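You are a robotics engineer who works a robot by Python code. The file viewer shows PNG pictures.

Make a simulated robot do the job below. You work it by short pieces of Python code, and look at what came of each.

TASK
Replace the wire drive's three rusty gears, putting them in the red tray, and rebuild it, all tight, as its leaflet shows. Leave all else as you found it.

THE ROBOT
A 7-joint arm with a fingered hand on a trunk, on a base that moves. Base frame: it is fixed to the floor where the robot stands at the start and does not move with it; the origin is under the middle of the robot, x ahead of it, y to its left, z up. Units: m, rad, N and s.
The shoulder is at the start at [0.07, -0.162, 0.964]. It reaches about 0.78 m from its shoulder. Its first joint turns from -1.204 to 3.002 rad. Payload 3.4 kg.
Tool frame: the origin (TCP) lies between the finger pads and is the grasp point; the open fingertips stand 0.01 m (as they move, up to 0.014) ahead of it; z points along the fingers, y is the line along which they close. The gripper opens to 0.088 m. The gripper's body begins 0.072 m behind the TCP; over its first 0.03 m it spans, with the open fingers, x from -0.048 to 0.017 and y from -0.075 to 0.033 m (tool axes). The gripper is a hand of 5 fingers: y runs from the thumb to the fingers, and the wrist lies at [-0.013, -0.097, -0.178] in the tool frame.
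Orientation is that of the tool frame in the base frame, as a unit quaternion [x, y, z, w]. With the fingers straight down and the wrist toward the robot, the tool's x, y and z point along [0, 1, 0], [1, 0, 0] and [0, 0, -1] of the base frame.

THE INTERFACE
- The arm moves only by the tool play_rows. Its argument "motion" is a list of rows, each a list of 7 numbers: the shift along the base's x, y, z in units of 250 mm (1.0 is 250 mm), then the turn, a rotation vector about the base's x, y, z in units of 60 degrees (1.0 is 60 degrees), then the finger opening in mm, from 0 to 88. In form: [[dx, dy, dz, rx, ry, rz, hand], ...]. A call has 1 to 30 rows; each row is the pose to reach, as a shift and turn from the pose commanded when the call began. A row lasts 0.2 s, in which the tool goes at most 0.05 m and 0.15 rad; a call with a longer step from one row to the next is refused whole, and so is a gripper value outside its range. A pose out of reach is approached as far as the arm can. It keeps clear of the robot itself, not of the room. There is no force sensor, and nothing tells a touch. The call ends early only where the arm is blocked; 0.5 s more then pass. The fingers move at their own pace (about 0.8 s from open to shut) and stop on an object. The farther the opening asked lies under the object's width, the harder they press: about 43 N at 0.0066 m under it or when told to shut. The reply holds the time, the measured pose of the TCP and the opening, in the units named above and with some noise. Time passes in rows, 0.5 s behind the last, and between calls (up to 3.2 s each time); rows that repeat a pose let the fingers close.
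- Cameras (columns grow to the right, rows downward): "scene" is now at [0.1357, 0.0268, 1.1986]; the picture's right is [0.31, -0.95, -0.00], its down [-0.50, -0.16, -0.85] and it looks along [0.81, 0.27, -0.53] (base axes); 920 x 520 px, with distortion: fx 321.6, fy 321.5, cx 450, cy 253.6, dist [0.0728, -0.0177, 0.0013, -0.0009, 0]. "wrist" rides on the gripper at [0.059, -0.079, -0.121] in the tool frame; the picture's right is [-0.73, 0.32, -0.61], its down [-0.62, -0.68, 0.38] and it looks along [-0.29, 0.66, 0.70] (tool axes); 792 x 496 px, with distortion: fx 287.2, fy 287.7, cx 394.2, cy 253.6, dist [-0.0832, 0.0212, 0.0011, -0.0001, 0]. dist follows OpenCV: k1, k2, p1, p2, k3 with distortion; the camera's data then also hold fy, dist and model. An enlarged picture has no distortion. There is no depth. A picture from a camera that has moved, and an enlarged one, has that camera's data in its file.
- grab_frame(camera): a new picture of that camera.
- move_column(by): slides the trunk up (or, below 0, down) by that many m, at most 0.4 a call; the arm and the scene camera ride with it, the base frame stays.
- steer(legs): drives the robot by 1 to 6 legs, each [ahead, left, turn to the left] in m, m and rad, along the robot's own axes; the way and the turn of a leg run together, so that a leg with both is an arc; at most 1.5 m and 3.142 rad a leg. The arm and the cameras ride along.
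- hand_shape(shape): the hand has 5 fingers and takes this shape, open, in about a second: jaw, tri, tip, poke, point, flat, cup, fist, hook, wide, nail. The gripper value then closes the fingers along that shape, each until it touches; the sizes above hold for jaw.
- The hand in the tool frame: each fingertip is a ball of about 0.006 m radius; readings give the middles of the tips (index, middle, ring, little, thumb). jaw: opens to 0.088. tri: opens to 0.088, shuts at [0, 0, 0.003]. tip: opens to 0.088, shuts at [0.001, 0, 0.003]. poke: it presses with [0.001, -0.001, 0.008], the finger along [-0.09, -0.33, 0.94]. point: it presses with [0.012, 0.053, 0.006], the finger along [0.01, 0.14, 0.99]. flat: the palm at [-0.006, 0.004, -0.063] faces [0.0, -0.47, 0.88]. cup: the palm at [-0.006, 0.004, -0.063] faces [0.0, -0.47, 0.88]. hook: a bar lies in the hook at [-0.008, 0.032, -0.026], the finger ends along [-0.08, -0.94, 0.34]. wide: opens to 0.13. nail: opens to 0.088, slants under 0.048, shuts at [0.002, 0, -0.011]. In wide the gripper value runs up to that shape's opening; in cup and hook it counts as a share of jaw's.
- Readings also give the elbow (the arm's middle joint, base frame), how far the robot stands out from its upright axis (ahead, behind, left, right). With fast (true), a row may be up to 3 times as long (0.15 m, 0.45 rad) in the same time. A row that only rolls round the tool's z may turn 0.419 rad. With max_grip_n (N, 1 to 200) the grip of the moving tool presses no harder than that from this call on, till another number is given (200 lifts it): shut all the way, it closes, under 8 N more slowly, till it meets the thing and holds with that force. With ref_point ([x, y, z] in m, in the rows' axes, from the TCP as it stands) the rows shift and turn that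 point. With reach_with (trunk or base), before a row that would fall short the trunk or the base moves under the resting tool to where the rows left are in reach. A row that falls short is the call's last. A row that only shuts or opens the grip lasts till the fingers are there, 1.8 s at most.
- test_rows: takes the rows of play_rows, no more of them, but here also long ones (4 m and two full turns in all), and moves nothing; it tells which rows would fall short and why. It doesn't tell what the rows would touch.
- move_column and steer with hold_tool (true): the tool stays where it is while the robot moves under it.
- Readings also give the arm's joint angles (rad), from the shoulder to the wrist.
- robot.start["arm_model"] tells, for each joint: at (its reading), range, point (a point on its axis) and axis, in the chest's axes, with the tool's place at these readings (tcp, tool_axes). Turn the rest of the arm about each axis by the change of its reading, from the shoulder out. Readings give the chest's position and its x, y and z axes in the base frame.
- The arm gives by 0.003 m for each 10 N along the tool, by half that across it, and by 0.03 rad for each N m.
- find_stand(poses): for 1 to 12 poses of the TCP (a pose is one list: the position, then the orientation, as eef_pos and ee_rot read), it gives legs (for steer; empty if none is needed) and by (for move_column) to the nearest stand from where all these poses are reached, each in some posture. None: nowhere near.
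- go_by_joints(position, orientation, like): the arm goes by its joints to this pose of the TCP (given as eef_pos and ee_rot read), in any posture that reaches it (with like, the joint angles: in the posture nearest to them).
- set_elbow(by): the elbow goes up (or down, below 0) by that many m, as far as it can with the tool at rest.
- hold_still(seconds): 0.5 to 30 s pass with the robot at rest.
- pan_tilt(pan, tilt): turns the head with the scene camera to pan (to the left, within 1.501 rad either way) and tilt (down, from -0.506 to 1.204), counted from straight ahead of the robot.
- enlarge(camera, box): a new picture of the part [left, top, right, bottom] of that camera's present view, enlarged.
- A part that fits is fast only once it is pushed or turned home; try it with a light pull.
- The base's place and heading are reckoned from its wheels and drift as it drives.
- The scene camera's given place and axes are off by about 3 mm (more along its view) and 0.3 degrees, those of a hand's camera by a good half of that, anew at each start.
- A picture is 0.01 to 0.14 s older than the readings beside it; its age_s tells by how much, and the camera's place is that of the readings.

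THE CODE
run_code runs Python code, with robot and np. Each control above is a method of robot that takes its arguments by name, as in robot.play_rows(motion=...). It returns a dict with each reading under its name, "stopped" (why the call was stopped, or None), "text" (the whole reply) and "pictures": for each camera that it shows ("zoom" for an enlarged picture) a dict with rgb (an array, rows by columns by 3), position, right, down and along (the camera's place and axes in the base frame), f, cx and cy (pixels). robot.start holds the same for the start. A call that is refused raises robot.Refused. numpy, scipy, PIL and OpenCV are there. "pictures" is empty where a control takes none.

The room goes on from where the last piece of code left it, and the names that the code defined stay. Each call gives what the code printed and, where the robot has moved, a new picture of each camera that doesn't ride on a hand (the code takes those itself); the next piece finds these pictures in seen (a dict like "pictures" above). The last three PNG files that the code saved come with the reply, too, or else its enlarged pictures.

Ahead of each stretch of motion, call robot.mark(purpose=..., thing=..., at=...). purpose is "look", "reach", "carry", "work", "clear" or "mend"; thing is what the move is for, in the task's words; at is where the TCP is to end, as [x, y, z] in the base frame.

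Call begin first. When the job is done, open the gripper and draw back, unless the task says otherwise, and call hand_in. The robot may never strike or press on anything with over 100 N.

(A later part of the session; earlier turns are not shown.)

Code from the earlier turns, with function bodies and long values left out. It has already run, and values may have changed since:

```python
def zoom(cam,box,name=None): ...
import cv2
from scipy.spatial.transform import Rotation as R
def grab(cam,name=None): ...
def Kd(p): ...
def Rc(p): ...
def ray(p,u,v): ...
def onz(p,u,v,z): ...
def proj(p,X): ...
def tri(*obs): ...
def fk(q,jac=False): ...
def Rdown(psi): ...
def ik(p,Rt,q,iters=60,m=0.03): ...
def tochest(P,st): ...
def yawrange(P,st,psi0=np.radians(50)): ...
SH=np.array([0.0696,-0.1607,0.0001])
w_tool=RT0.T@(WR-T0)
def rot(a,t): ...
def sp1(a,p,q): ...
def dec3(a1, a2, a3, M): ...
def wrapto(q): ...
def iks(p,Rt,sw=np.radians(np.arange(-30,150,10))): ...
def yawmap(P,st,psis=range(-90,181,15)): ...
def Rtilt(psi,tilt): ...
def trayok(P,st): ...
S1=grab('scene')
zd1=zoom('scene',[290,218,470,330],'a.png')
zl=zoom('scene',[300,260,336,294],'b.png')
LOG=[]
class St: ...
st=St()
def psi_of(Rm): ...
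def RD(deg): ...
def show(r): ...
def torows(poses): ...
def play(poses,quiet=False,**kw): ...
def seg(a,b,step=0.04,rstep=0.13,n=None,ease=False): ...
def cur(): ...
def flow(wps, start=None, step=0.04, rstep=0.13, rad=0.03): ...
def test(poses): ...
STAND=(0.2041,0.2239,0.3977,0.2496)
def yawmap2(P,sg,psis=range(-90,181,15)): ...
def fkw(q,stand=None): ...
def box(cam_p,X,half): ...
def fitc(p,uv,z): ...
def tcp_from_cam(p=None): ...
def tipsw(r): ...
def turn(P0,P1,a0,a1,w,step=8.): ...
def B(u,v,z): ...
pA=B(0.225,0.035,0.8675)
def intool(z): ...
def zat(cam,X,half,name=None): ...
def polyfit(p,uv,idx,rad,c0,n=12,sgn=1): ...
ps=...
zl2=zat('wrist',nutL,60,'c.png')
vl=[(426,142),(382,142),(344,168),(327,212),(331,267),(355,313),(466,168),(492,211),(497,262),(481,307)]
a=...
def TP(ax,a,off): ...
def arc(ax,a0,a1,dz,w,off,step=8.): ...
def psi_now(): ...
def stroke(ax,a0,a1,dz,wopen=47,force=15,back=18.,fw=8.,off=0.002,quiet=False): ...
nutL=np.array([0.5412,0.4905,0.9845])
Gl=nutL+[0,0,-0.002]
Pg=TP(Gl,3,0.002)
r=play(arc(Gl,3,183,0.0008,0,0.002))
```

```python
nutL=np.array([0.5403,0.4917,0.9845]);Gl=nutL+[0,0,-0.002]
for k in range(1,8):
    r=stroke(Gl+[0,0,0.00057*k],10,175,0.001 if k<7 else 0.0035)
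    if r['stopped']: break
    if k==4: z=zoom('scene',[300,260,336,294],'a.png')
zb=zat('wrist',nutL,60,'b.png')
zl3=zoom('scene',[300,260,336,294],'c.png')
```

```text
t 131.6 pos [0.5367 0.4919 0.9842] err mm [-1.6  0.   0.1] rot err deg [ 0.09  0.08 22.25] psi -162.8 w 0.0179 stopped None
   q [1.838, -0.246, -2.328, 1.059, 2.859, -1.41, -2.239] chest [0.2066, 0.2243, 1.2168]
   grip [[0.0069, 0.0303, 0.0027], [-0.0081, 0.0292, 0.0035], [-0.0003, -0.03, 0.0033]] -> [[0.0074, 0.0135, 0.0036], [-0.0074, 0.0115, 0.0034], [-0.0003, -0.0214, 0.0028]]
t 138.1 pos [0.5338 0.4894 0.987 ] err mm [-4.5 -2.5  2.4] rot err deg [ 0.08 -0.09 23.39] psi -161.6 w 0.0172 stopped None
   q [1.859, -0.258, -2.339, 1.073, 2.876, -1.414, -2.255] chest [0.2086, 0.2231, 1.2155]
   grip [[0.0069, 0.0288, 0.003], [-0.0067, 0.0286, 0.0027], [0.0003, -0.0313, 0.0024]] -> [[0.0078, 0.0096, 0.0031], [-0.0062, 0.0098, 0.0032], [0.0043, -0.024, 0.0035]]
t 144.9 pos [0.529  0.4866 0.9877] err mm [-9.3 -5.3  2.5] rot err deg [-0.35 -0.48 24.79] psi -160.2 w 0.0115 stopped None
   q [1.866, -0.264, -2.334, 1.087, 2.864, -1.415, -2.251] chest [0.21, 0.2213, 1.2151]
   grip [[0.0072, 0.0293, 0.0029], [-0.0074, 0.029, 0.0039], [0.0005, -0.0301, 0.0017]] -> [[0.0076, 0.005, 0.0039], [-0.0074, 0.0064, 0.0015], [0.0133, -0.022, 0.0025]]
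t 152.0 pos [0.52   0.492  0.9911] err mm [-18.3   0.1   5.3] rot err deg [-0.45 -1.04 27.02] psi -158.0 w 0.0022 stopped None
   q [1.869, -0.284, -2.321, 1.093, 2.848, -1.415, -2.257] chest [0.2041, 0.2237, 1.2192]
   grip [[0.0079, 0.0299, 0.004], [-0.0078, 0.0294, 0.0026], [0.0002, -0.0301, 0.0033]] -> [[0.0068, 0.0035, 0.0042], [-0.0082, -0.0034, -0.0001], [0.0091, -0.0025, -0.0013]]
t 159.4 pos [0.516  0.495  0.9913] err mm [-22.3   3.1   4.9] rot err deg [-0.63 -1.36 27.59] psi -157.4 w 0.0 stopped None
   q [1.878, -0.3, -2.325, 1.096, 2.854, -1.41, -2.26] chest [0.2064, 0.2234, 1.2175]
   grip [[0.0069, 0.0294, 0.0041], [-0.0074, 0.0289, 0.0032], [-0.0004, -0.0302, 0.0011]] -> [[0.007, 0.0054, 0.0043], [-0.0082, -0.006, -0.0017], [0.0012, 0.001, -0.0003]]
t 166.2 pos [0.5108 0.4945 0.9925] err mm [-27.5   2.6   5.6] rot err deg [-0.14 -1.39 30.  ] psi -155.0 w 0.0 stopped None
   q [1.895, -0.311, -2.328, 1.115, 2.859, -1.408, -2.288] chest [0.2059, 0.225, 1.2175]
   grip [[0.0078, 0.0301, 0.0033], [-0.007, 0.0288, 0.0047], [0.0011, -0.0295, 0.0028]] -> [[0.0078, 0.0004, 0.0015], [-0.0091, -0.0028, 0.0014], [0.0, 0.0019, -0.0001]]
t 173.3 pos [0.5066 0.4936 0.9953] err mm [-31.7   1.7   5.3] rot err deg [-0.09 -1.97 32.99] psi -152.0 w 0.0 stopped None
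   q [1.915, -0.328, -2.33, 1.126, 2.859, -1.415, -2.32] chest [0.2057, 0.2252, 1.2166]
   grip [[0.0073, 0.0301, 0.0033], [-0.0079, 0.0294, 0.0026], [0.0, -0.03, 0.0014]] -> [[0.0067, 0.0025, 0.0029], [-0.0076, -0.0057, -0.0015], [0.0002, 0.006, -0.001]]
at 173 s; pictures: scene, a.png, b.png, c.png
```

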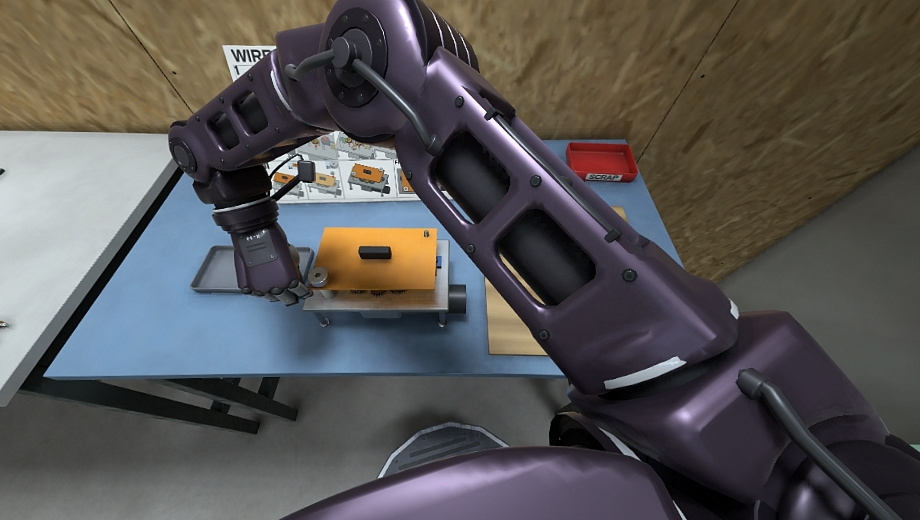

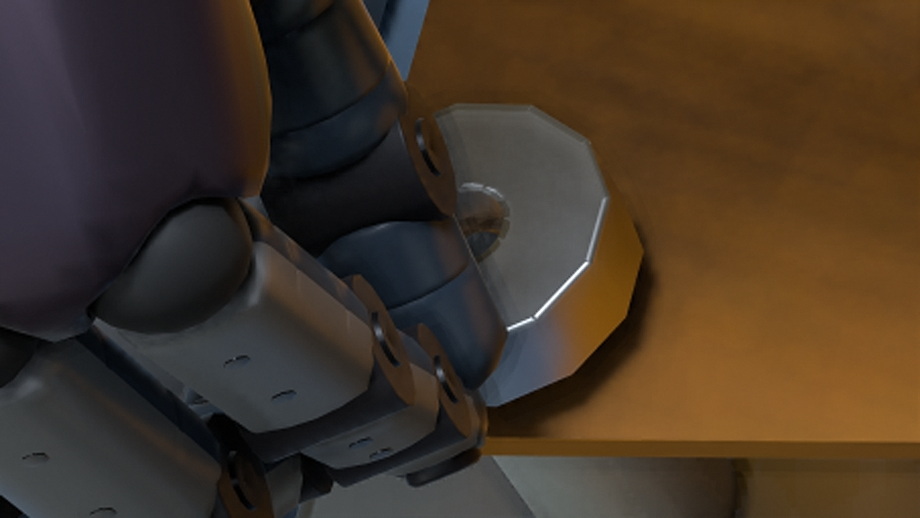

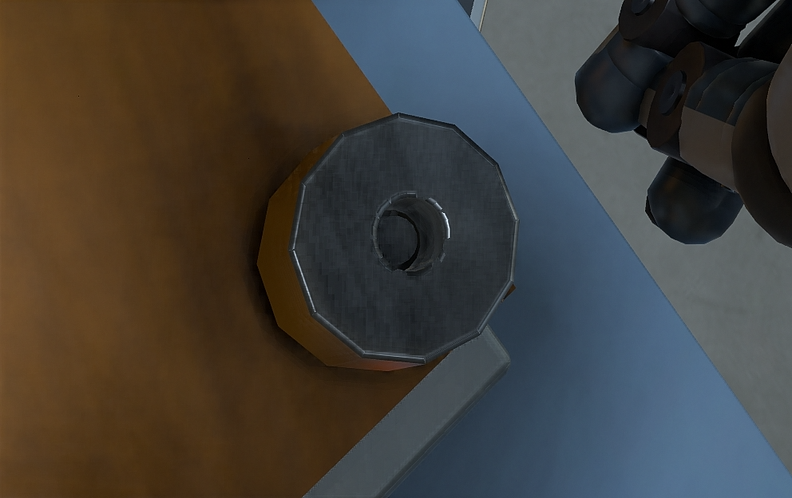

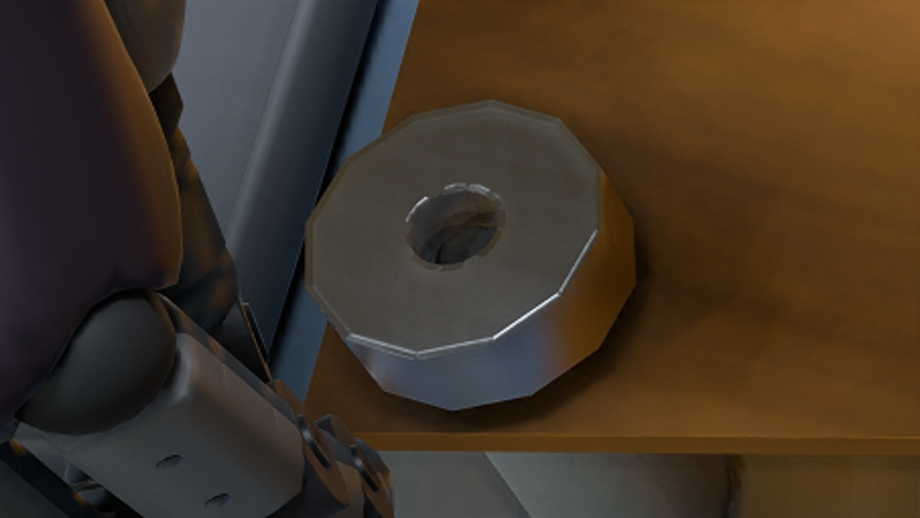

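```python
for P,Rm,w,r in LOG[-14:]:
    extra=[k for k in r if k not in LOG[2][3]]
    print(round(psi_of(Rm)),'meas psi %.1f'%psi_of(R.from_quat(r['ee_rot']).as_matrix()),np.array(r['eef_pos']),r['joint angles'],r['stopped'],extra)
print(LOG[-14][3]['text']);print(LOG[-13][3]['text']);print(LOG[-1][3]['text'])
```

```text
10 meas psi 87.2 [0.5383 0.4916 0.9828] [2.229, -0.134, -2.559, 1.962, 2.869, 0.187, -0.464] None ['out of reach, approached as far as the arm can']
175 meas psi -162.8 [0.5367 0.4919 0.9842] [1.838, -0.246, -2.328, 1.059, 2.859, -1.41, -2.239] None ['out of reach, approached as far as the arm can']
10 meas psi 86.8 [0.5331 0.4914 0.9856] [2.246, -0.161, -2.562, 1.976, 2.864, 0.208, -0.428] None ['out of reach, approached as far as the arm can']
175 meas psi -161.6 [0.5338 0.4894 0.987 ] [1.859, -0.258, -2.339, 1.073, 2.876, -1.414, -2.255] None ['out of reach, approached as far as the arm can']
10 meas psi 86.2 [0.5306 0.4916 0.9884] [2.265, -0.173, -2.557, 1.984, 2.861, 0.202, -0.393] None ['out of reach, approached as far as the arm can']
175 meas psi -160.2 [0.529  0.4866 0.9877] [1.866, -0.264, -2.334, 1.087, 2.864, -1.415, -2.251] None ['out of reach, approached as far as the arm can']
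10 meas psi 84.8 [0.5245 0.4938 0.9899] [2.292, -0.202, -2.56, 1.997, 2.861, 0.215, -0.333] None ['out of reach, approached as far as the arm can']
175 meas psi -158.0 [0.52   0.492  0.9911] [1.869, -0.284, -2.321, 1.093, 2.848, -1.415, -2.257] None ['out of reach, approached as far as the arm can']
10 meas psi 84.1 [0.5194 0.4944 0.9908] [2.314, -0.236, -2.56, 2.0, 2.859, 0.215, -0.283] None ['out of reach, approached as far as the arm can']
175 meas psi -157.4 [0.516  0.495  0.9913] [1.878, -0.3, -2.325, 1.096, 2.854, -1.41, -2.26] None ['out of reach, approached as far as the arm can']
10 meas psi 82.9 [0.5151 0.4953 0.9919] [2.342, -0.262, -2.56, 2.016, 2.861, 0.23, -0.234] None ['out of reach, approached as far as the arm can']
175 meas psi -155.0 [0.5108 0.4945 0.9925] [1.895, -0.311, -2.328, 1.115, 2.859, -1.408, -2.288] None ['out of reach, approached as far as the arm can']
10 meas psi 82.1 [0.5088 0.4953 0.9935] [2.361, -0.288, -2.562, 2.025, 2.852, 0.241, -0.185] None ['out of reach, approached as far as the arm can']
175 meas psi -152.0 [0.5066 0.4936 0.9953] [1.915, -0.328, -2.33, 1.126, 2.859, -1.415, -2.32] None ['out of reach, approached as far as the arm can']
time: 128.2
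eef_pos: [0.5383, 0.4916, 0.9828]
ee_rot: [0.024, 1.0, 0.002, -0.004]
width: 0.0473
shape: tri
fingertips: [[0.0069, 0.0303, 0.0027], [-0.0081, 0.0292, 0.0035], [-0.0214, -0.0058, -0.0456], [-0.0305, -0.0071, -0.0515], [-0.0003, -0.03, 0.0033]]
joint angles: [2.229, -0.134, -2.559, 1.962, 2.869, 0.187, -0.464]
elbow: [0.5464, 0.2553, 1.3808]
out of reach, approached as far as the arm can: row 7 (row 7: joint 3, 5 at its end (1 is at the shoulder); short by 0.001 m and 0.14 rad)
joints allow a turn about the tool's z of: [0.0, -1.745]
trunk travel left (down, up): [-0.703, 0.237]
robot x, y, heading: [0.2063, 0.2292, 0.396]
stands out: [0.468, 0.261, 0.261, 0.261]
chest position: [0.2061, 0.2243, 1.2157]
chest axes: [[0.922, 0.3872, -0.0008], [-0.3872, 0.922, 0.0005], [0.0009, -0.0002, 1.0]]
head pan, tilt: [-0.25, 0.979]
time: 131.6
eef_pos: [0.5367, 0.4919, 0.9842]
ee_rot: [0.805, -0.593, -0.001, 0.0]
width: 0.0179
shape: tri
fingertips: [[0.0074, 0.0135, 0.0036], [-0.0074, 0.0115, 0.0034], [-0.0208, -0.0043, -0.0549], [-0.0313, -0.006, -0.0597], [-0.0003, -0.0214, 0.0028]]
joint angles: [1.838, -0.246, -2.328, 1.059, 2.859, -1.41, -2.239]
elbow: [0.5612, 0.3023, 1.2745]
out of reach, approached as far as the arm can: row 15 (row 15: joint 5, 6 at its end (1 is at the shoulder); short by 0.002 m and 0.14 rad)
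joints allow a turn about the tool's z of: [1.92, 0.0]
trunk travel left (down, up): [-0.703, 0.237]
robot x, y, heading: [0.2063, 0.2292, 0.396]
stands out: [0.568, 0.261, 0.261, 0.261]
chest position: [0.2066, 0.2243, 1.2168]
chest axes: [[0.922, 0.3871, -0.002], [-0.3871, 0.922, 0.0008], [0.0022, 0.0, 1.0]]
head pan, tilt: [-0.251, 0.979]
time: 173.3
eef_pos: [0.5066, 0.4936, 0.9953]
ee_rot: [0.857, -0.515, 0.012, -0.012]
width: 0.0
shape: tri
fingertips: [[0.0067, 0.0025, 0.0029], [-0.0076, -0.0057, -0.0015], [-0.0205, -0.0043, -0.0554], [-0.0302, -0.0035, -0.0589], [0.0002, 0.006, -0.001]]
joint angles: [1.915, -0.328, -2.33, 1.126, 2.859, -1.415, -2.32]
elbow: [0.5378, 0.3164, 1.2955]
out of reach, approached as far as the arm can: row 17 (row 17: joint 5, 6 at its end (1 is at the shoulder); short by 0.002 m and 0.14 rad)
joints allow a turn about the tool's z of: [2.094, 0.0]
trunk travel left (down, up): [-0.703, 0.237]
robot x, y, heading: [0.2063, 0.2292, 0.396]
stands out: [0.533, 0.261, 0.261, 0.261]
chest position: [0.2057, 0.2252, 1.2166]
chest axes: [[0.922, 0.3872, -0.0011], [-0.3872, 0.922, 0.0003], [0.0011, 0.0002, 1.0]]
head pan, tilt: [-0.251, 0.979]
at 173 s; pictures: none, as the robot has not moved
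```

```python
class Short(Exception): pass
def resync(r=None):
    r=r or st.last;st.P=np.array(r['eef_pos'],float);st.R=R.from_quat(r['ee_rot']).as_matrix()
def tst(poses):
    t=robot.test_rows(motion=torows(poses[:30]))['text'];return t.startswith('every row'),t.split('\n')[0]
def play(poses,quiet=False,maxerr=0.008,**kw):
    r=None
    for i in range(0,len(poses),30):
        ch=poses[i:i+30]
        ok,t=tst(ch)
        if not ok: raise Short('not played: '+t)
        r=robot.play_rows(motion=torows(ch),**kw)
        st.P,st.R,st.w=np.array(ch[-1][0],float),ch[-1][1],ch[-1][2];st.last=r
        LOG.append((st.P.copy(),st.R.copy(),st.w,{k:v for k,v in r.items() if k!='pictures'}))
        if r['stopped'] or 'out of reach' in r['text']:
            print(r['text']);resync(r);raise Short('fell short or stopped')
        if np.linalg.norm(np.array(r['eef_pos'])-st.P)>maxerr:
            show(r);raise Short('large error')
    if not quiet: show(r)
    return r
resync();print(st.P,psi_now())
up=[(np.array([0.525,0.492,1.012]),RD(190),30),(nutL+[0,0,0.028],RD(165),47),(nutL+[0,0,0.024],RD(150),47)]
ps=flow(up,step=0.015)
print(len(ps),tst(ps),tst(ps+turn(ps[-1][0],ps[-1][0],150,15,47,18)))
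```

```text
[0.5066 0.4936 0.9953] 208.00161472621727
8 (True, 'every row is in reach') (False, 'would fall short: row 16 (row 16: joint 5, 6 at its end (1 is at the shoulder); short by 0.002 m and 3.107 rad; another posture of the arm reaches the last pose; with reach_with the robot looks for a place from which the rows are in reach)')
at 173 s; pictures: scene
```

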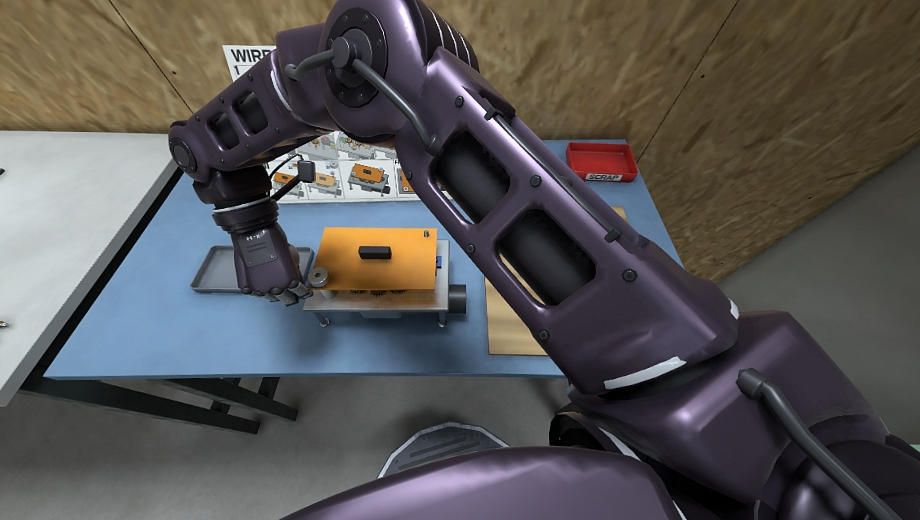

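```python
def torows(poses):
    out=[];prev=np.zeros(3)
    for p,Rm,w in poses:
        v=R.from_matrix(Rm@st.R.T).as_rotvec();n=np.linalg.norm(v)
        if n>1e-6:
            c=[v+k*2*np.pi*v/n for k in (-1,0,1)];v=min(c,key=lambda x:np.linalg.norm(x-prev))
        prev=v;out.append(list(map(float,np.r_[(p-st.P)/0.25,v/np.radians(60),w])))
    return out
robot.mark(purpose='mend',thing='left cover nut',at=list(nutL+[0,0,0.024]))
r=play(ps);print(r['elbow'])
def swivel(r):
    q=np.array(r['joint angles']);p,Rt,J,ps_=fk(q,True);W=p+Rt@w_tool;w1=(W-SH)/np.linalg.norm(W-SH)
    dn=np.array([0,0,-1.]);dn=dn-w1*(w1@dn);dn/=np.linalg.norm(dn);rt=np.cross(dn,w1);e=ps_[3]-SH
    return np.degrees(np.arctan2(e@rt,e@dn))
print(swivel(r),[round(swivel(l[3])) for l in LOG])
for sw in (100,110,120,130,140):
    print(sw,[ (a,[np.round(x[2][[2,4,5]],2).tolist() for x in iks(tochest(Gl,STAND),Rdown(np.radians(a)-STAND[2]),[np.radians(sw)]) if x[2][5]<0]) for a in (15,60,100,165)])
```

```text
t 175.5 pos [0.5397 0.4917 1.0095] err mm [-0.6  0.   1. ] rot err deg [ 0.    0.   -0.25] psi 149.7 w 0.0455 stopped None
   q [1.798, 0.127, -2.014, 1.47, 2.532, -0.918, -1.323] chest [0.2057, 0.2241, 1.2175]
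[0.6167, 0.2095, 1.2777]
116.60284581263218 [135, 135, 120, 102, 119, 102, 133, 104, 132, 99, 133, 104, 133, 104, 133, 99, 134, 104, 134, 97, 110, 111, 111, 120, 126, 126, 104, 158, 139, 160, 140, 160, 140, 162, 140, 164, 141, 166, 141, 167, 142, 117]
100 [(15, []), (60, [[-1.81, 0.85, -1.15]]), (100, [[-1.8, 1.35, -0.72]]), (165, [[-1.78, 2.29, -1.24]])]
110 [(15, []), (60, [[-1.94, 0.87, -1.03]]), (100, [[-1.96, 1.4, -0.58]]), (165, [[-1.93, 2.45, -1.16]])]
120 [(15, [[-2.01, 1.13, -1.41]]), (60, [[-2.07, 0.87, -0.91]]), (100, [[-2.11, 1.45, -0.43]]), (165, [[-2.08, 2.63, -1.09]])]
130 [(15, [[-2.11, 1.2, -1.27]]), (60, [[-2.19, 0.86, -0.79]]), (100, [[-2.24, 1.5, -0.28]]), (165, [[-2.22, 2.82, -1.05]])]
140 [(15, [[-2.2, 1.27, -1.12]]), (60, [[-2.3, 0.81, -0.67]]), (100, [[-2.37, 1.55, -0.13]]), (165, [])]
at 175 s; pictures: scene
```

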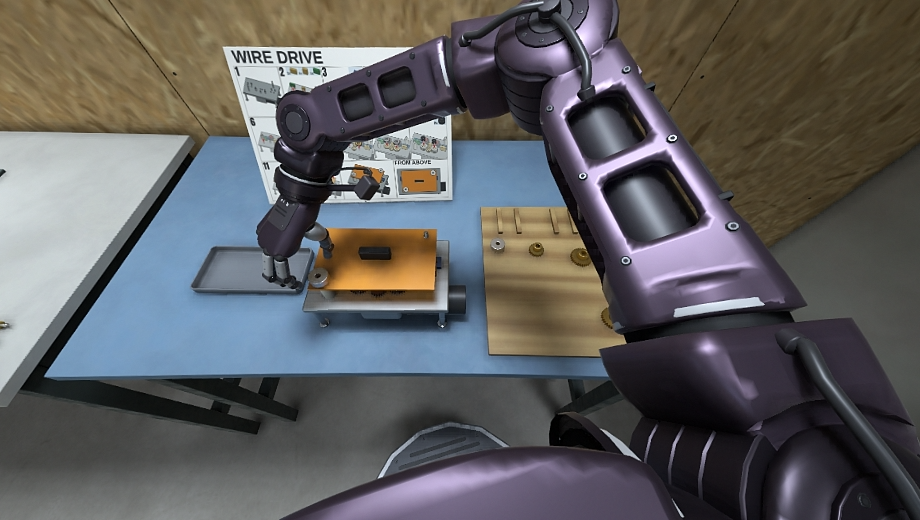

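```python
def stroke(ax,a0,a1,dz,wopen=47,force=15,back=8.4,fw=8.4,off=0.002,quiet=False,opened=False):
    ax=np.array(ax,float);Pg=TP(ax,a0,off);a=psi_now()
    ps=[] if opened else [(st.P.copy(),st.R.copy(),wopen)]
    ax0=st.P-TP([0,0,0],a,off)
    n=max(1,int(np.ceil(abs(a0-a)/back-1e-6)))
    for t in np.arange(1,n+1)/n:
        b=a+(a0-a)*t;ps.append((TP(ax0+(ax-ax0)*t,b,off),RD(b),wopen))
    ps+=[(Pg,RD(a0),0)]
    play(ps,quiet=True,max_grip_n=force)
    t0=st.last['fingertips'];s0=swivel(st.last)
    if st.last['width']<0.008: show(st.last);raise Short('nothing gripped')
    r=play(arc(ax,a0,a1,dz,0,off,fw),quiet=quiet)
    if not quiet: print('   grip',[t0[i][:2] for i in (0,1,4)],'->',[r['fingertips'][i][:2] for i in (0,1,4)],'swivel',round(s0),round(swivel(r)))
    return r
robot.mark(purpose='work',thing='left cover nut',at=list(Gl))
r=stroke(Gl+[0,0,0.001],15,170,0.001,opened=True)
zl3=zoom('scene',[300,260,336,294],'a.png')
r=stroke(Gl+[0,0,0.0015],15,170,0.001)
zl4=zoom('scene',[300,260,336,294],'b.png')
```

```text
t 186.1 pos [0.5342 0.4917 0.9838] err mm [-4.1 -0.3 -0.7] rot err deg [ 0.01  0.16 -0.46] psi 169.5 w 0.0155 stopped None
   q [1.557, 0.065, -1.74, 1.278, 2.264, -1.307, -1.497] chest [0.2056, 0.2238, 1.2138]
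   grip [[0.0074, 0.01], [-0.0079, 0.0133], [-0.0008, -0.0238]] -> [[0.0087, 0.0113], [-0.0065, 0.0111], [0.0009, -0.0221]] swivel 120 98
t 197.4 pos [0.5363 0.49   0.9845] err mm [-2.  -2.  -0.5] rot err deg [ 0.19  0.31 -0.39] psi 169.6 w 0.0174 stopped None
   q [1.532, 0.066, -1.728, 1.269, 2.239, -1.314, -1.501] chest [0.2042, 0.2222, 1.2204]
   grip [[0.0075, 0.0117], [-0.0064, 0.0132], [0.0004, -0.0218]] -> [[0.0075, 0.0117], [-0.0074, 0.013], [0.0026, -0.0213]] swivel 120 97
at 197 s; pictures: scene, a.png, b.png
```

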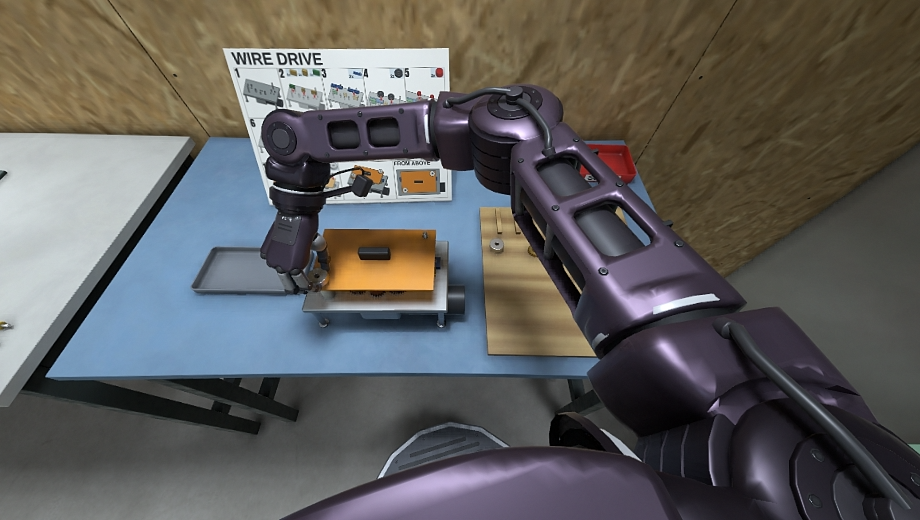

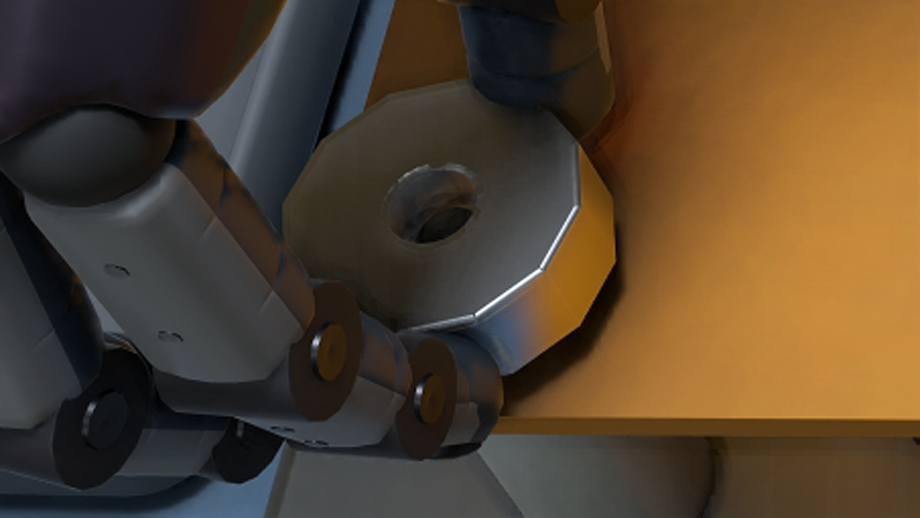

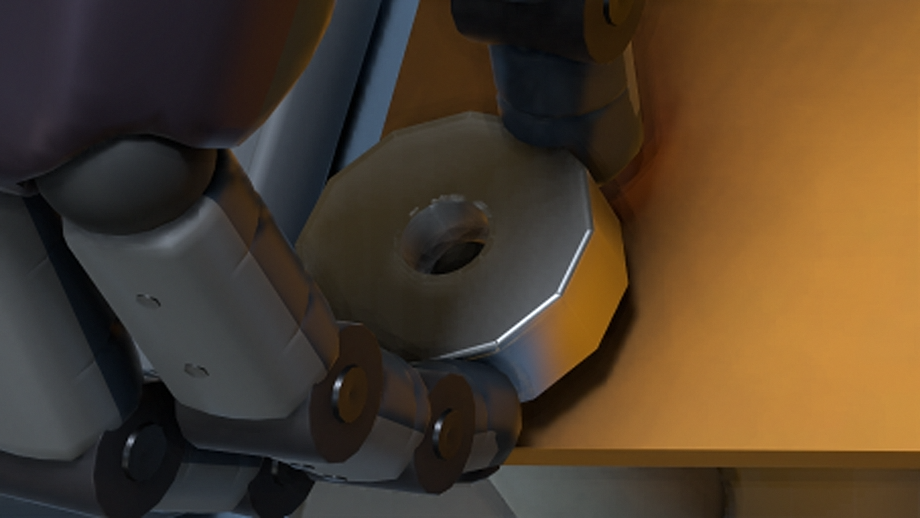

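```python
ims=[]
for k in range(3):
    r=stroke(Gl+[0,0,0.0012+0.0005*k],15,170,0.0015,off=0.0003)
    ims.append(zoom('scene',[300,260,336,294],'abc'[k]+'.png'))
```

```text
t 208.5 pos [0.5385 0.4883 0.9841] err mm [-1.5 -3.5 -1.1] rot err deg [-0.07  0.09 -0.14] psi 169.9 w 0.0197 stopped None
   q [1.555, 0.073, -1.74, 1.279, 2.26, -1.314, -1.503] chest [0.206, 0.2216, 1.2131]
   grip [[0.0081, 0.0123], [-0.007, 0.0174], [0.0004, -0.0199]] -> [[0.0066, 0.0136], [-0.006, 0.0166], [0.0016, -0.0177]] swivel 120 98
t 219.6 pos [0.5399 0.4881 0.9853] err mm [-0.1 -3.7 -0.4] rot err deg [-0.32  0.03 -0.07] psi 169.9 w 0.0193 stopped None
   q [1.566, 0.065, -1.745, 1.271, 2.272, -1.319, -1.506] chest [0.2055, 0.2212, 1.2114]
   grip [[0.008, 0.0146], [-0.0067, 0.0179], [0.0005, -0.019]] -> [[0.0083, 0.0143], [-0.0085, 0.0157], [0.0, -0.0182]] swivel 120 98
t 230.7 pos [0.5396 0.488  0.9851] err mm [-0.4 -3.8 -1.1] rot err deg [-0.24  0.1  -0.3 ] psi 169.7 w 0.0189 stopped None
   q [1.567, 0.07, -1.745, 1.281, 2.272, -1.312, -1.497] chest [0.206, 0.2227, 1.2127]
   grip [[0.0074, 0.0138], [-0.0066, 0.017], [0.0005, -0.0189]] -> [[0.0081, 0.0129], [-0.0072, 0.0164], [0.0019, -0.0182]] swivel 120 98
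at 231 s; pictures: scene, a.png, b.png, c.png
```

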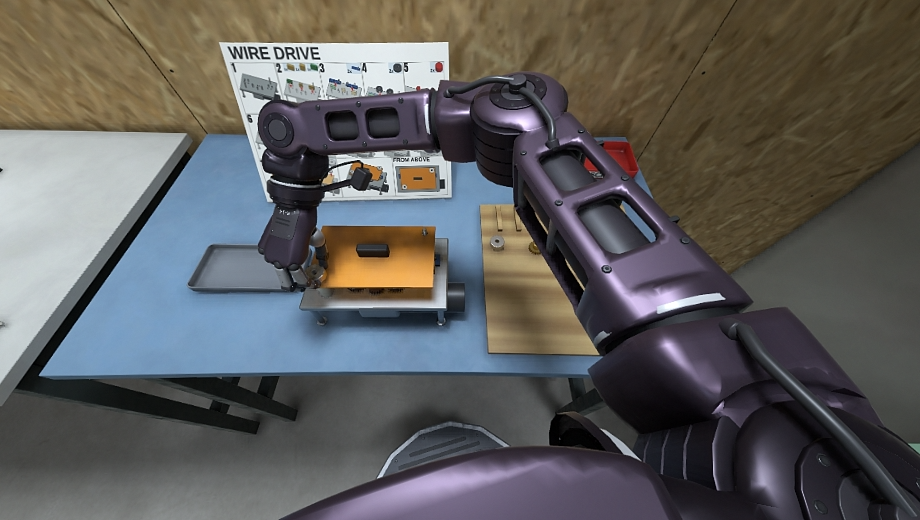

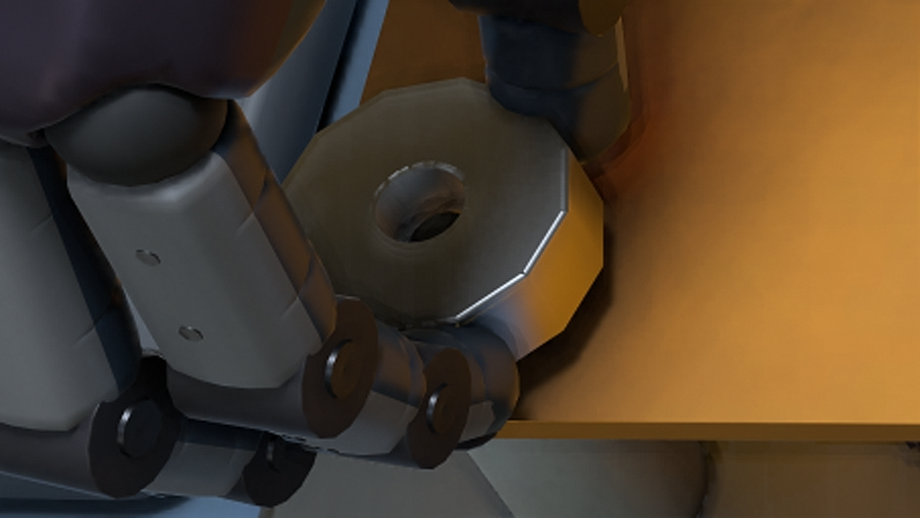

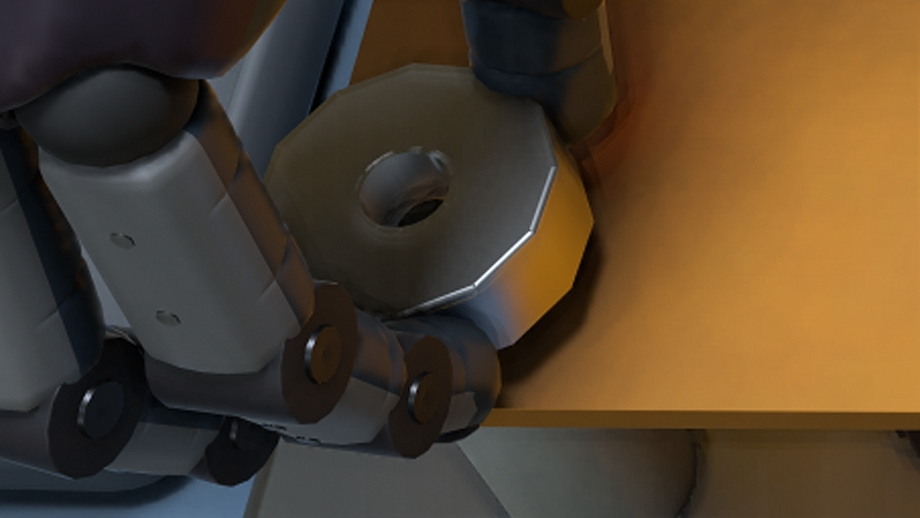

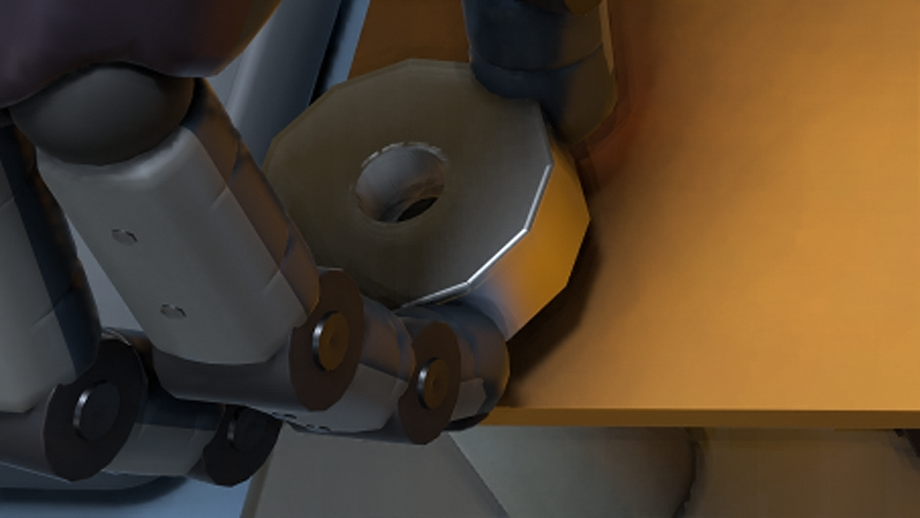

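```python
def warp_to(p,zpl,x0,x1,y0,y1,res=0.0002):
    xs=np.arange(x1,x0,-res);ys=np.arange(y1,y0,-res)
    X=np.stack(np.meshgrid(xs,ys,indexing='ij'),-1).reshape(-1,2);X=np.c_[X,np.full(len(X),zpl)]
    Xc=(X-np.array(p['position']))@Rc(p).T;K,d=Kd(p);x=Xc[:,0]/Xc[:,2];y=Xc[:,1]/Xc[:,2];r2=x*x+y*y
    k=1+d[0]*r2+d[1]*r2*r2+d[4]*r2**3;xd=x*k+2*d[2]*x*y+d[3]*(r2+2*x*x);yd=y*k+d[2]*(r2+2*y*y)+2*d[3]*x*y
    u=(K[0,0]*xd+K[0,2]).reshape(len(xs),len(ys)).astype(np.float32);v=(K[1,1]*yd+K[1,2]).reshape(len(xs),len(ys)).astype(np.float32)
    return cv2.remap(p['rgb'],u,v,cv2.INTER_CUBIC)
def shift(pa,pb,zpl,c,half=0.02,s=0.008,res=0.0002):
    A=warp_to(pa,zpl,c[0]-half,c[0]+half,c[1]-half,c[1]+half,res);Bm=warp_to(pb,zpl,c[0]-half-s,c[0]+half+s,c[1]-half-s,c[1]+half+s,res)
    def g(I):
        I=cv2.GaussianBlur(I.astype(np.float32),(0,0),1.5);return np.sqrt((cv2.Sobel(I,-1,1,0)**2+cv2.Sobel(I,-1,0,1)**2).sum(-1))**0.7
    m=cv2.matchTemplate(g(Bm),g(A),cv2.TM_CCOEFF_NORMED);i,j=np.unravel_index(m.argmax(),m.shape)
    return np.round(np.array([s-i*res,s-j*res])*1e3,1),round(float(m.max()),2)
zd3=zoom('scene',[290,218,470,330],'a.png');Sn=grab('scene')
print('cover FR',shift(zd1,zd3,0.968,(0.5507,0.3128),0.012),'handle',shift(zd1,zd3,0.985,(0.596,0.418),0.03),'foot',shift(zd1,zd3,0.845,(0.549,0.306),0.012))
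print('board corner',shift(S1,Sn,0.856,(0.4973,0.2108),0.03),'grey tray',shift(S1,Sn,0.856,(0.56,0.81),0.04))
print(Sn['position'],Sn['along'],st.last['robot x, y, heading'],st.last['chest axes'])
```

```text
cover FR (array([0.2, 0. ]), 0.95) handle (array([0.2, 0.2]), 0.78) foot (array([0.2, 0.2]), 0.82)
board corner (array([-0.2,  0. ]), 0.91) grey tray (array([-0.2,  0.2]), 0.94)
[0.3227 0.2508 1.4109] [ 0.5501  0.0837 -0.8309] [0.2063, 0.2292, 0.396] [[0.9221, 0.3869, -0.0003], [-0.3869, 0.9221, 0.0029], [0.0014, -0.0026, 1.0]]
at 231 s; pictures: a.png
```

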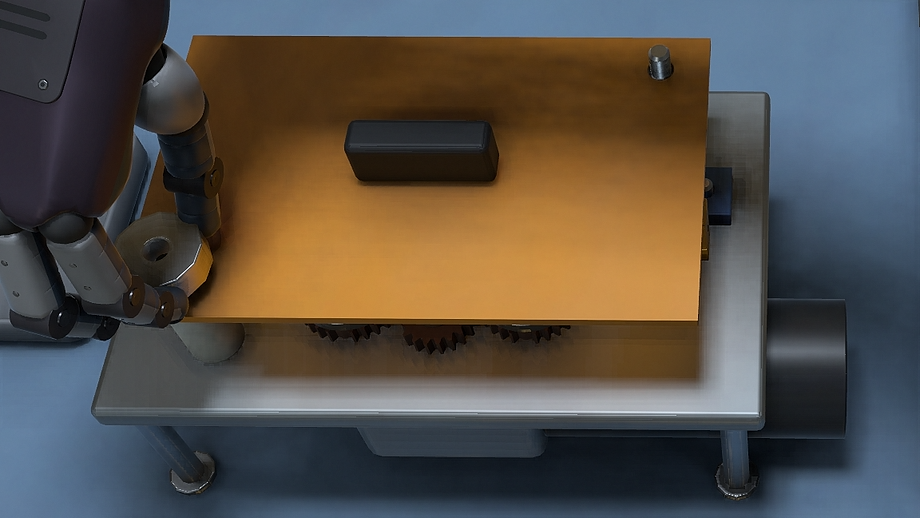

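```python
zq=zat('wrist',nutL+[0,0,0.003],60,'a.png');print(zq['tcp'][0],psi_of(zq['tcp'][1]),proj(zq,nutL+[0,0,0.003]),st.P,st.last['eef_pos'])
print(fkw(np.array(st.last['joint angles']))[0])
def fkr(r):
    p,Rt=fk(np.array(r['joint angles']));A=np.array(r['chest axes']).T;return A@p+np.array(r['chest position'])
for l in LOG[-8:]: print(l[0],np.round((np.array(l[3]['eef_pos'])-l[0])*1e3,1),np.round((fkr(l[3])-l[0])*1e3,1),l[3]['chest position'])
```

```text
[0.5385 0.4885 0.9845] 169.73771100799115 [396.2131 244.3193] [0.54   0.4918 0.9862] [0.5396, 0.488, 0.9851]
[0.5361 0.4909 0.9873]
[0.5422 0.4922 0.984 ] [-0.   1.6 -0.6] [-0.1  1.9 -0.2] [0.2058, 0.2246, 1.2164]
[0.5383 0.492  0.985 ] [-2.  -2.  -0.5] [-2.9 -0.7 -0.4] [0.2042, 0.2222, 1.2204]
[0.5406 0.4918 0.9837] [-0.6  2.7 -0.5] [-2.2  3.9 -1.1] [0.2049, 0.2254, 1.2177]
[0.54   0.4918 0.9852] [-1.5 -3.5 -1.1] [-1.1 -3.5 -1.8] [0.206, 0.2216, 1.2131]
[0.5406 0.4918 0.9842] [-1.2  1.8 -1.3] [-1.   2.7 -1.4] [0.2069, 0.2247, 1.2166]
[0.54   0.4918 0.9857] [-0.1 -3.7 -0.4] [-1.8 -2.3 -0.6] [0.2055, 0.2212, 1.2114]
[0.5406 0.4918 0.9847] [-1.   3.1 -0.4] [-0.1  3.9  1. ] [0.2065, 0.2251, 1.2142]
[0.54   0.4918 0.9862] [-0.4 -3.8 -1.1] [-2.2 -1.6  0.4] [0.206, 0.2227, 1.2127]
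at 231 s; pictures: a.png
```

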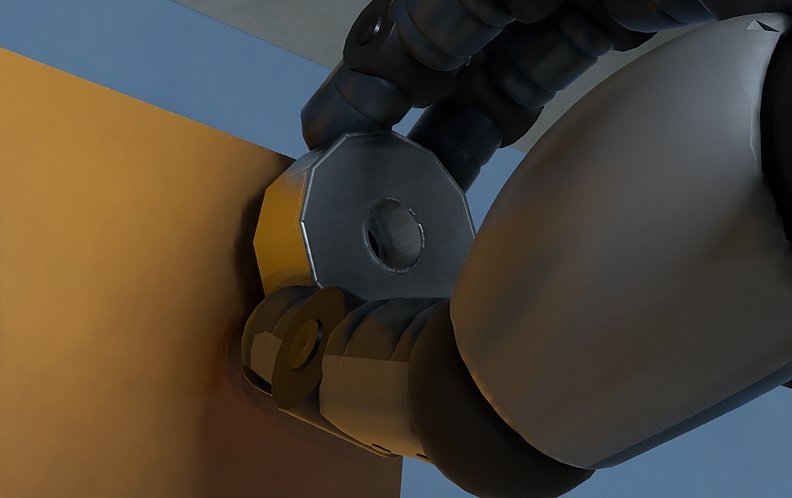

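```python
for k in range(2):
    r=stroke(Gl+[0,0,0.003+0.0005*k],15,170,0.0015+0.002*k,off=0.001)
    ims.append(zoom('scene',[300,260,336,294],'abc'[k]+'.png'))
```

```text
t 241.8 pos [0.5399 0.4881 0.9871] err mm [ 0.6 -3.8  0.1] rot err deg [-0.09 -0.07  0.02] psi 170.0 w 0.0202 stopped None
   q [1.583, 0.07, -1.747, 1.285, 2.285, -1.318, -1.501] chest [0.206, 0.2212, 1.2079]
   grip [[0.0071, 0.0153], [-0.0069, 0.017], [-0.0006, -0.0193]] -> [[0.008, 0.0132], [-0.0082, 0.0156], [0.0005, -0.0185]] swivel 120 99
t 252.8 pos [0.5387 0.4895 0.9874] err mm [-0.6 -2.4 -2.1] rot err deg [-0.57 -0.03  0.02] psi 170.0 w 0.0191 stopped None
   q [1.581, 0.068, -1.749, 1.283, 2.285, -1.318, -1.496] chest [0.2058, 0.2224, 1.2086]
   grip [[0.0065, 0.0138], [-0.0062, 0.0175], [-0.0002, -0.0221]] -> [[0.0079, 0.0134], [-0.0074, 0.0149], [0.0011, -0.0188]] swivel 120 99
at 253 s; pictures: scene, a.png, b.png
```

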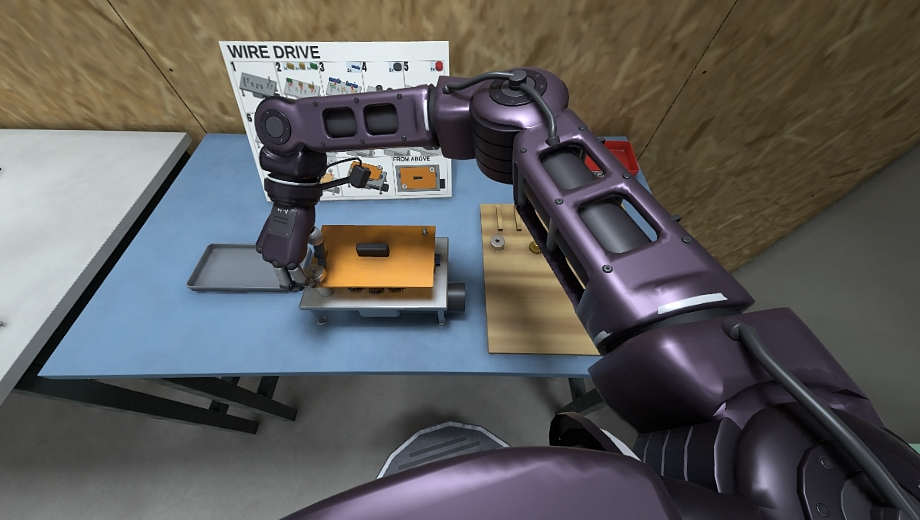

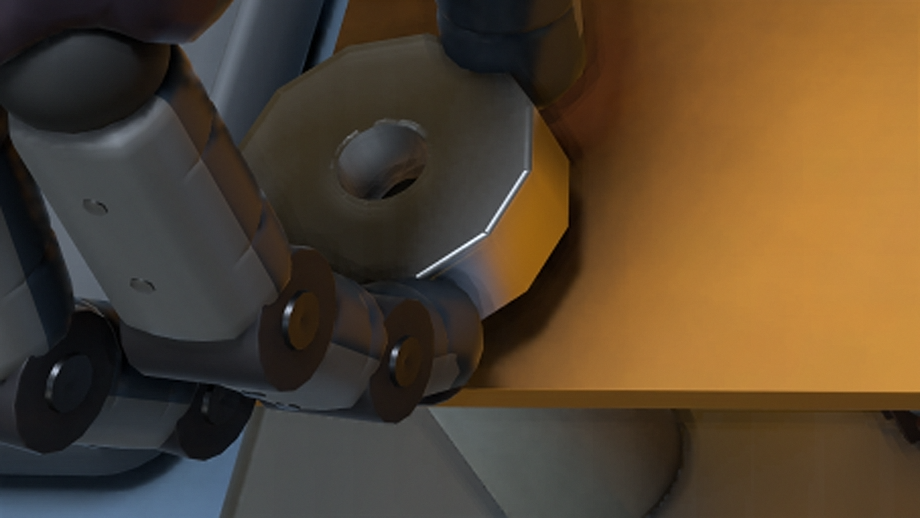

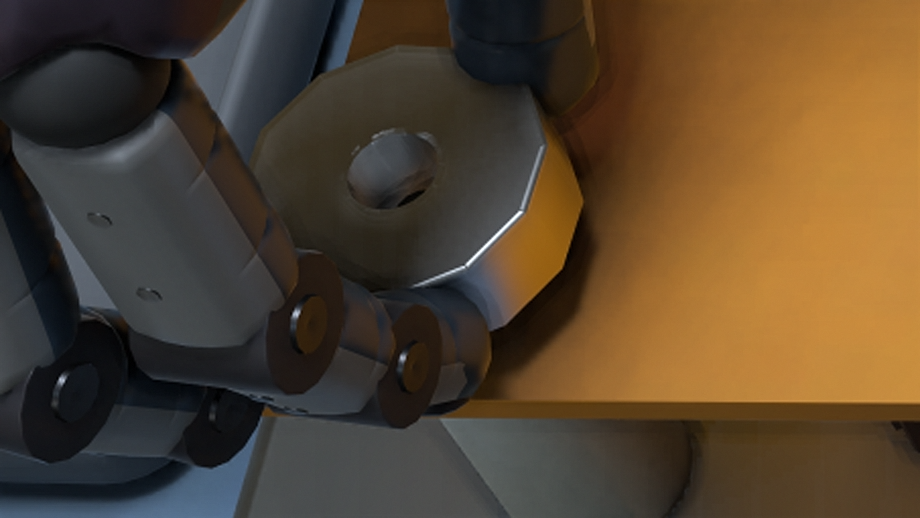

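```python
r=stroke(Gl+[0,0,0.004],15,170,0.0035,off=0.001)
ims.append(zoom('scene',[300,260,336,294],'a.png'))
```

```text
t 263.8 pos [0.539  0.4918 0.9885] err mm [-0.3 -0.1 -1.5] rot err deg [ 0.15 -0.18 -0.23] psi 169.8 w 0.0185 stopped None
   q [1.583, 0.068, -1.745, 1.281, 2.283, -1.312, -1.499] chest [0.206, 0.2238, 1.2095]
   grip [[0.0066, 0.0156], [-0.0068, 0.0156], [0.0012, -0.0197]] -> [[0.0084, 0.0154], [-0.0072, 0.0144], [0.0, -0.0201]] swivel 121 99
at 264 s; pictures: scene, a.png
```

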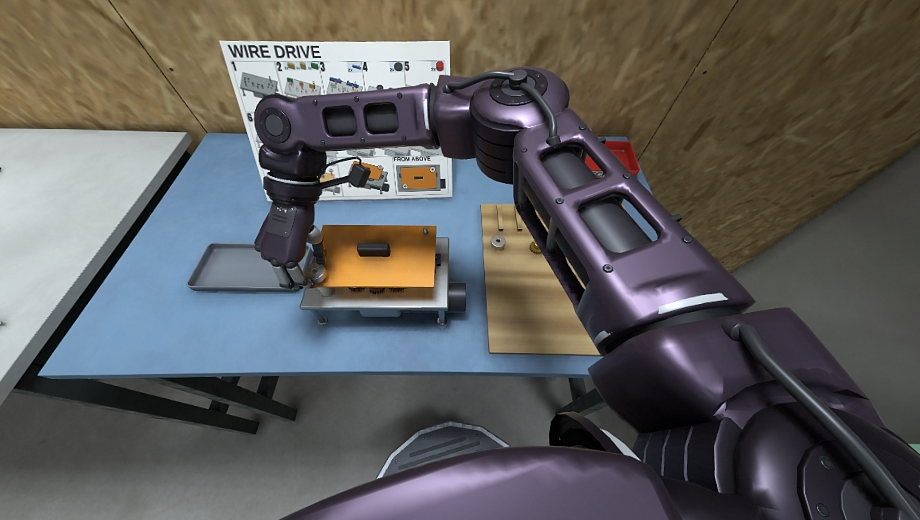

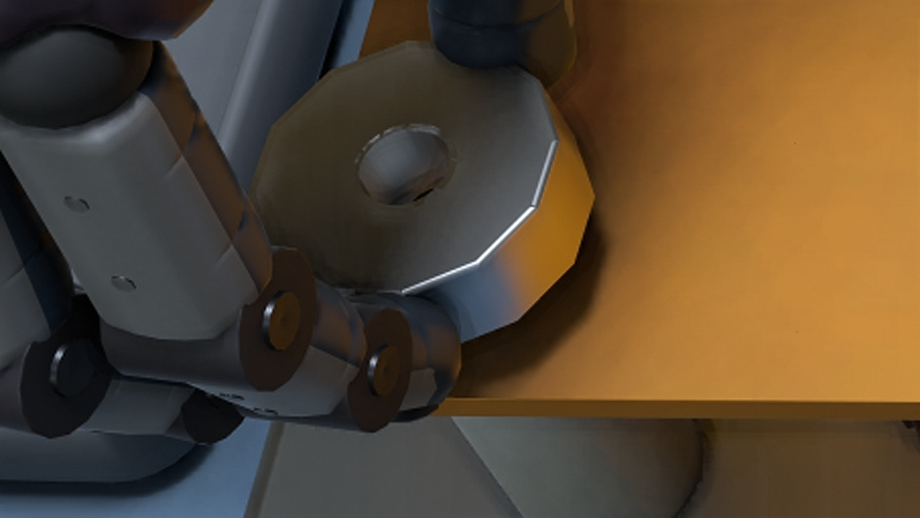

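```python
r=stroke(Gl+[0,0,0.0046],15,170,0.0035,off=0.001)
ims.append(zoom('scene',[300,260,336,294],'a.png'))
```

```text
t 274.9 pos [0.538  0.4891 0.989 ] err mm [-1.3 -2.8 -1.6] rot err deg [-0.16  0.01 -0.23] psi 169.8 w 0.0185 stopped None
   q [1.583, 0.068, -1.747, 1.281, 2.285, -1.316, -1.501] chest [0.2067, 0.2219, 1.2085]
   grip [[0.0066, 0.0127], [-0.007, 0.0163], [0.0013, -0.0204]] -> [[0.0093, 0.0128], [-0.0078, 0.0148], [0.0008, -0.0181]] swivel 121 99
at 275 s; pictures: scene, a.png
```

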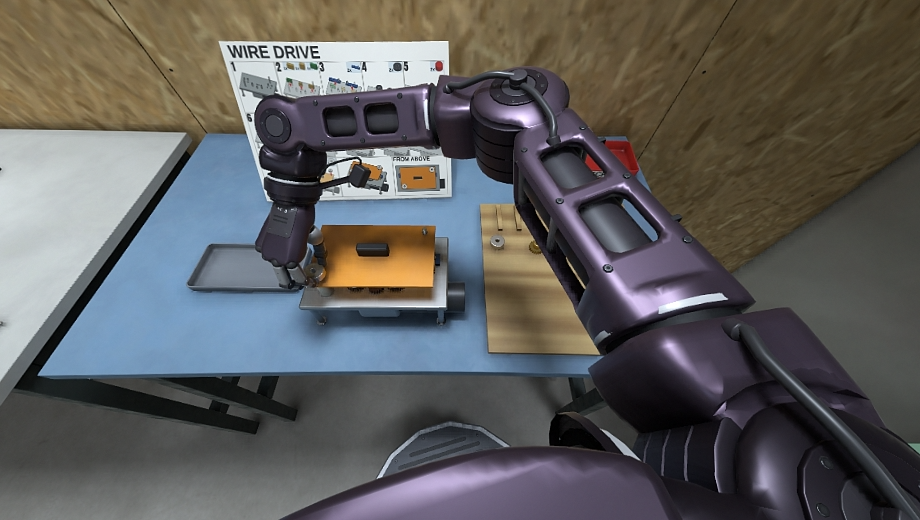

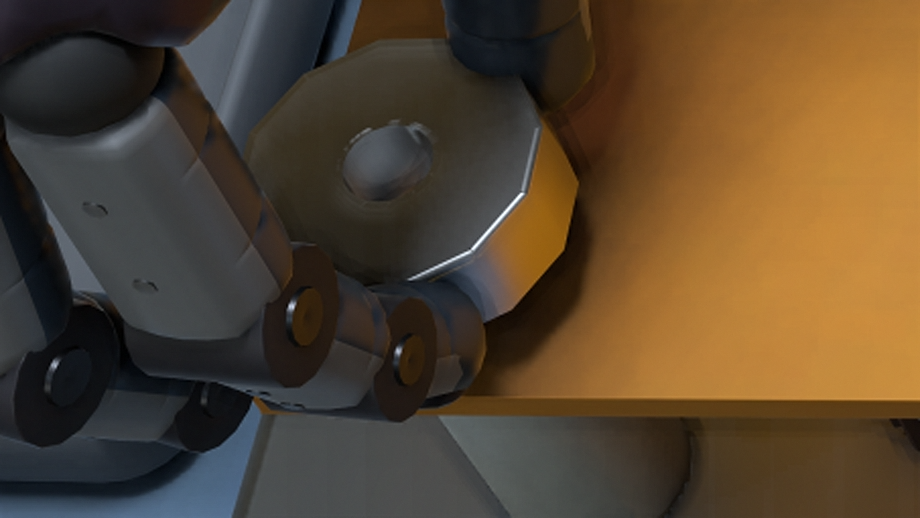

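```python
r=stroke(Gl+[0,0,0.005],15,170,0.004,off=0.001)
ims.append(zoom('scene',[300,260,336,294],'a.png'))
```

```text
t 286.7 pos [0.5392 0.489  0.993 ] err mm [-0.1 -2.9  1.5] rot err deg [-0.16  0.01 -0.14] psi 169.9 w 0.0187 stopped None
   q [1.581, 0.068, -1.733, 1.274, 2.279, -1.332, -1.497] chest [0.2056, 0.2233, 1.2104]
   grip [[0.0071, 0.0143], [-0.0067, 0.016], [0.0004, -0.0196]] -> [[0.0071, 0.0143], [-0.0062, 0.0163], [-0.0013, -0.0173]] swivel 120 98
at 287 s; pictures: scene, a.png
```

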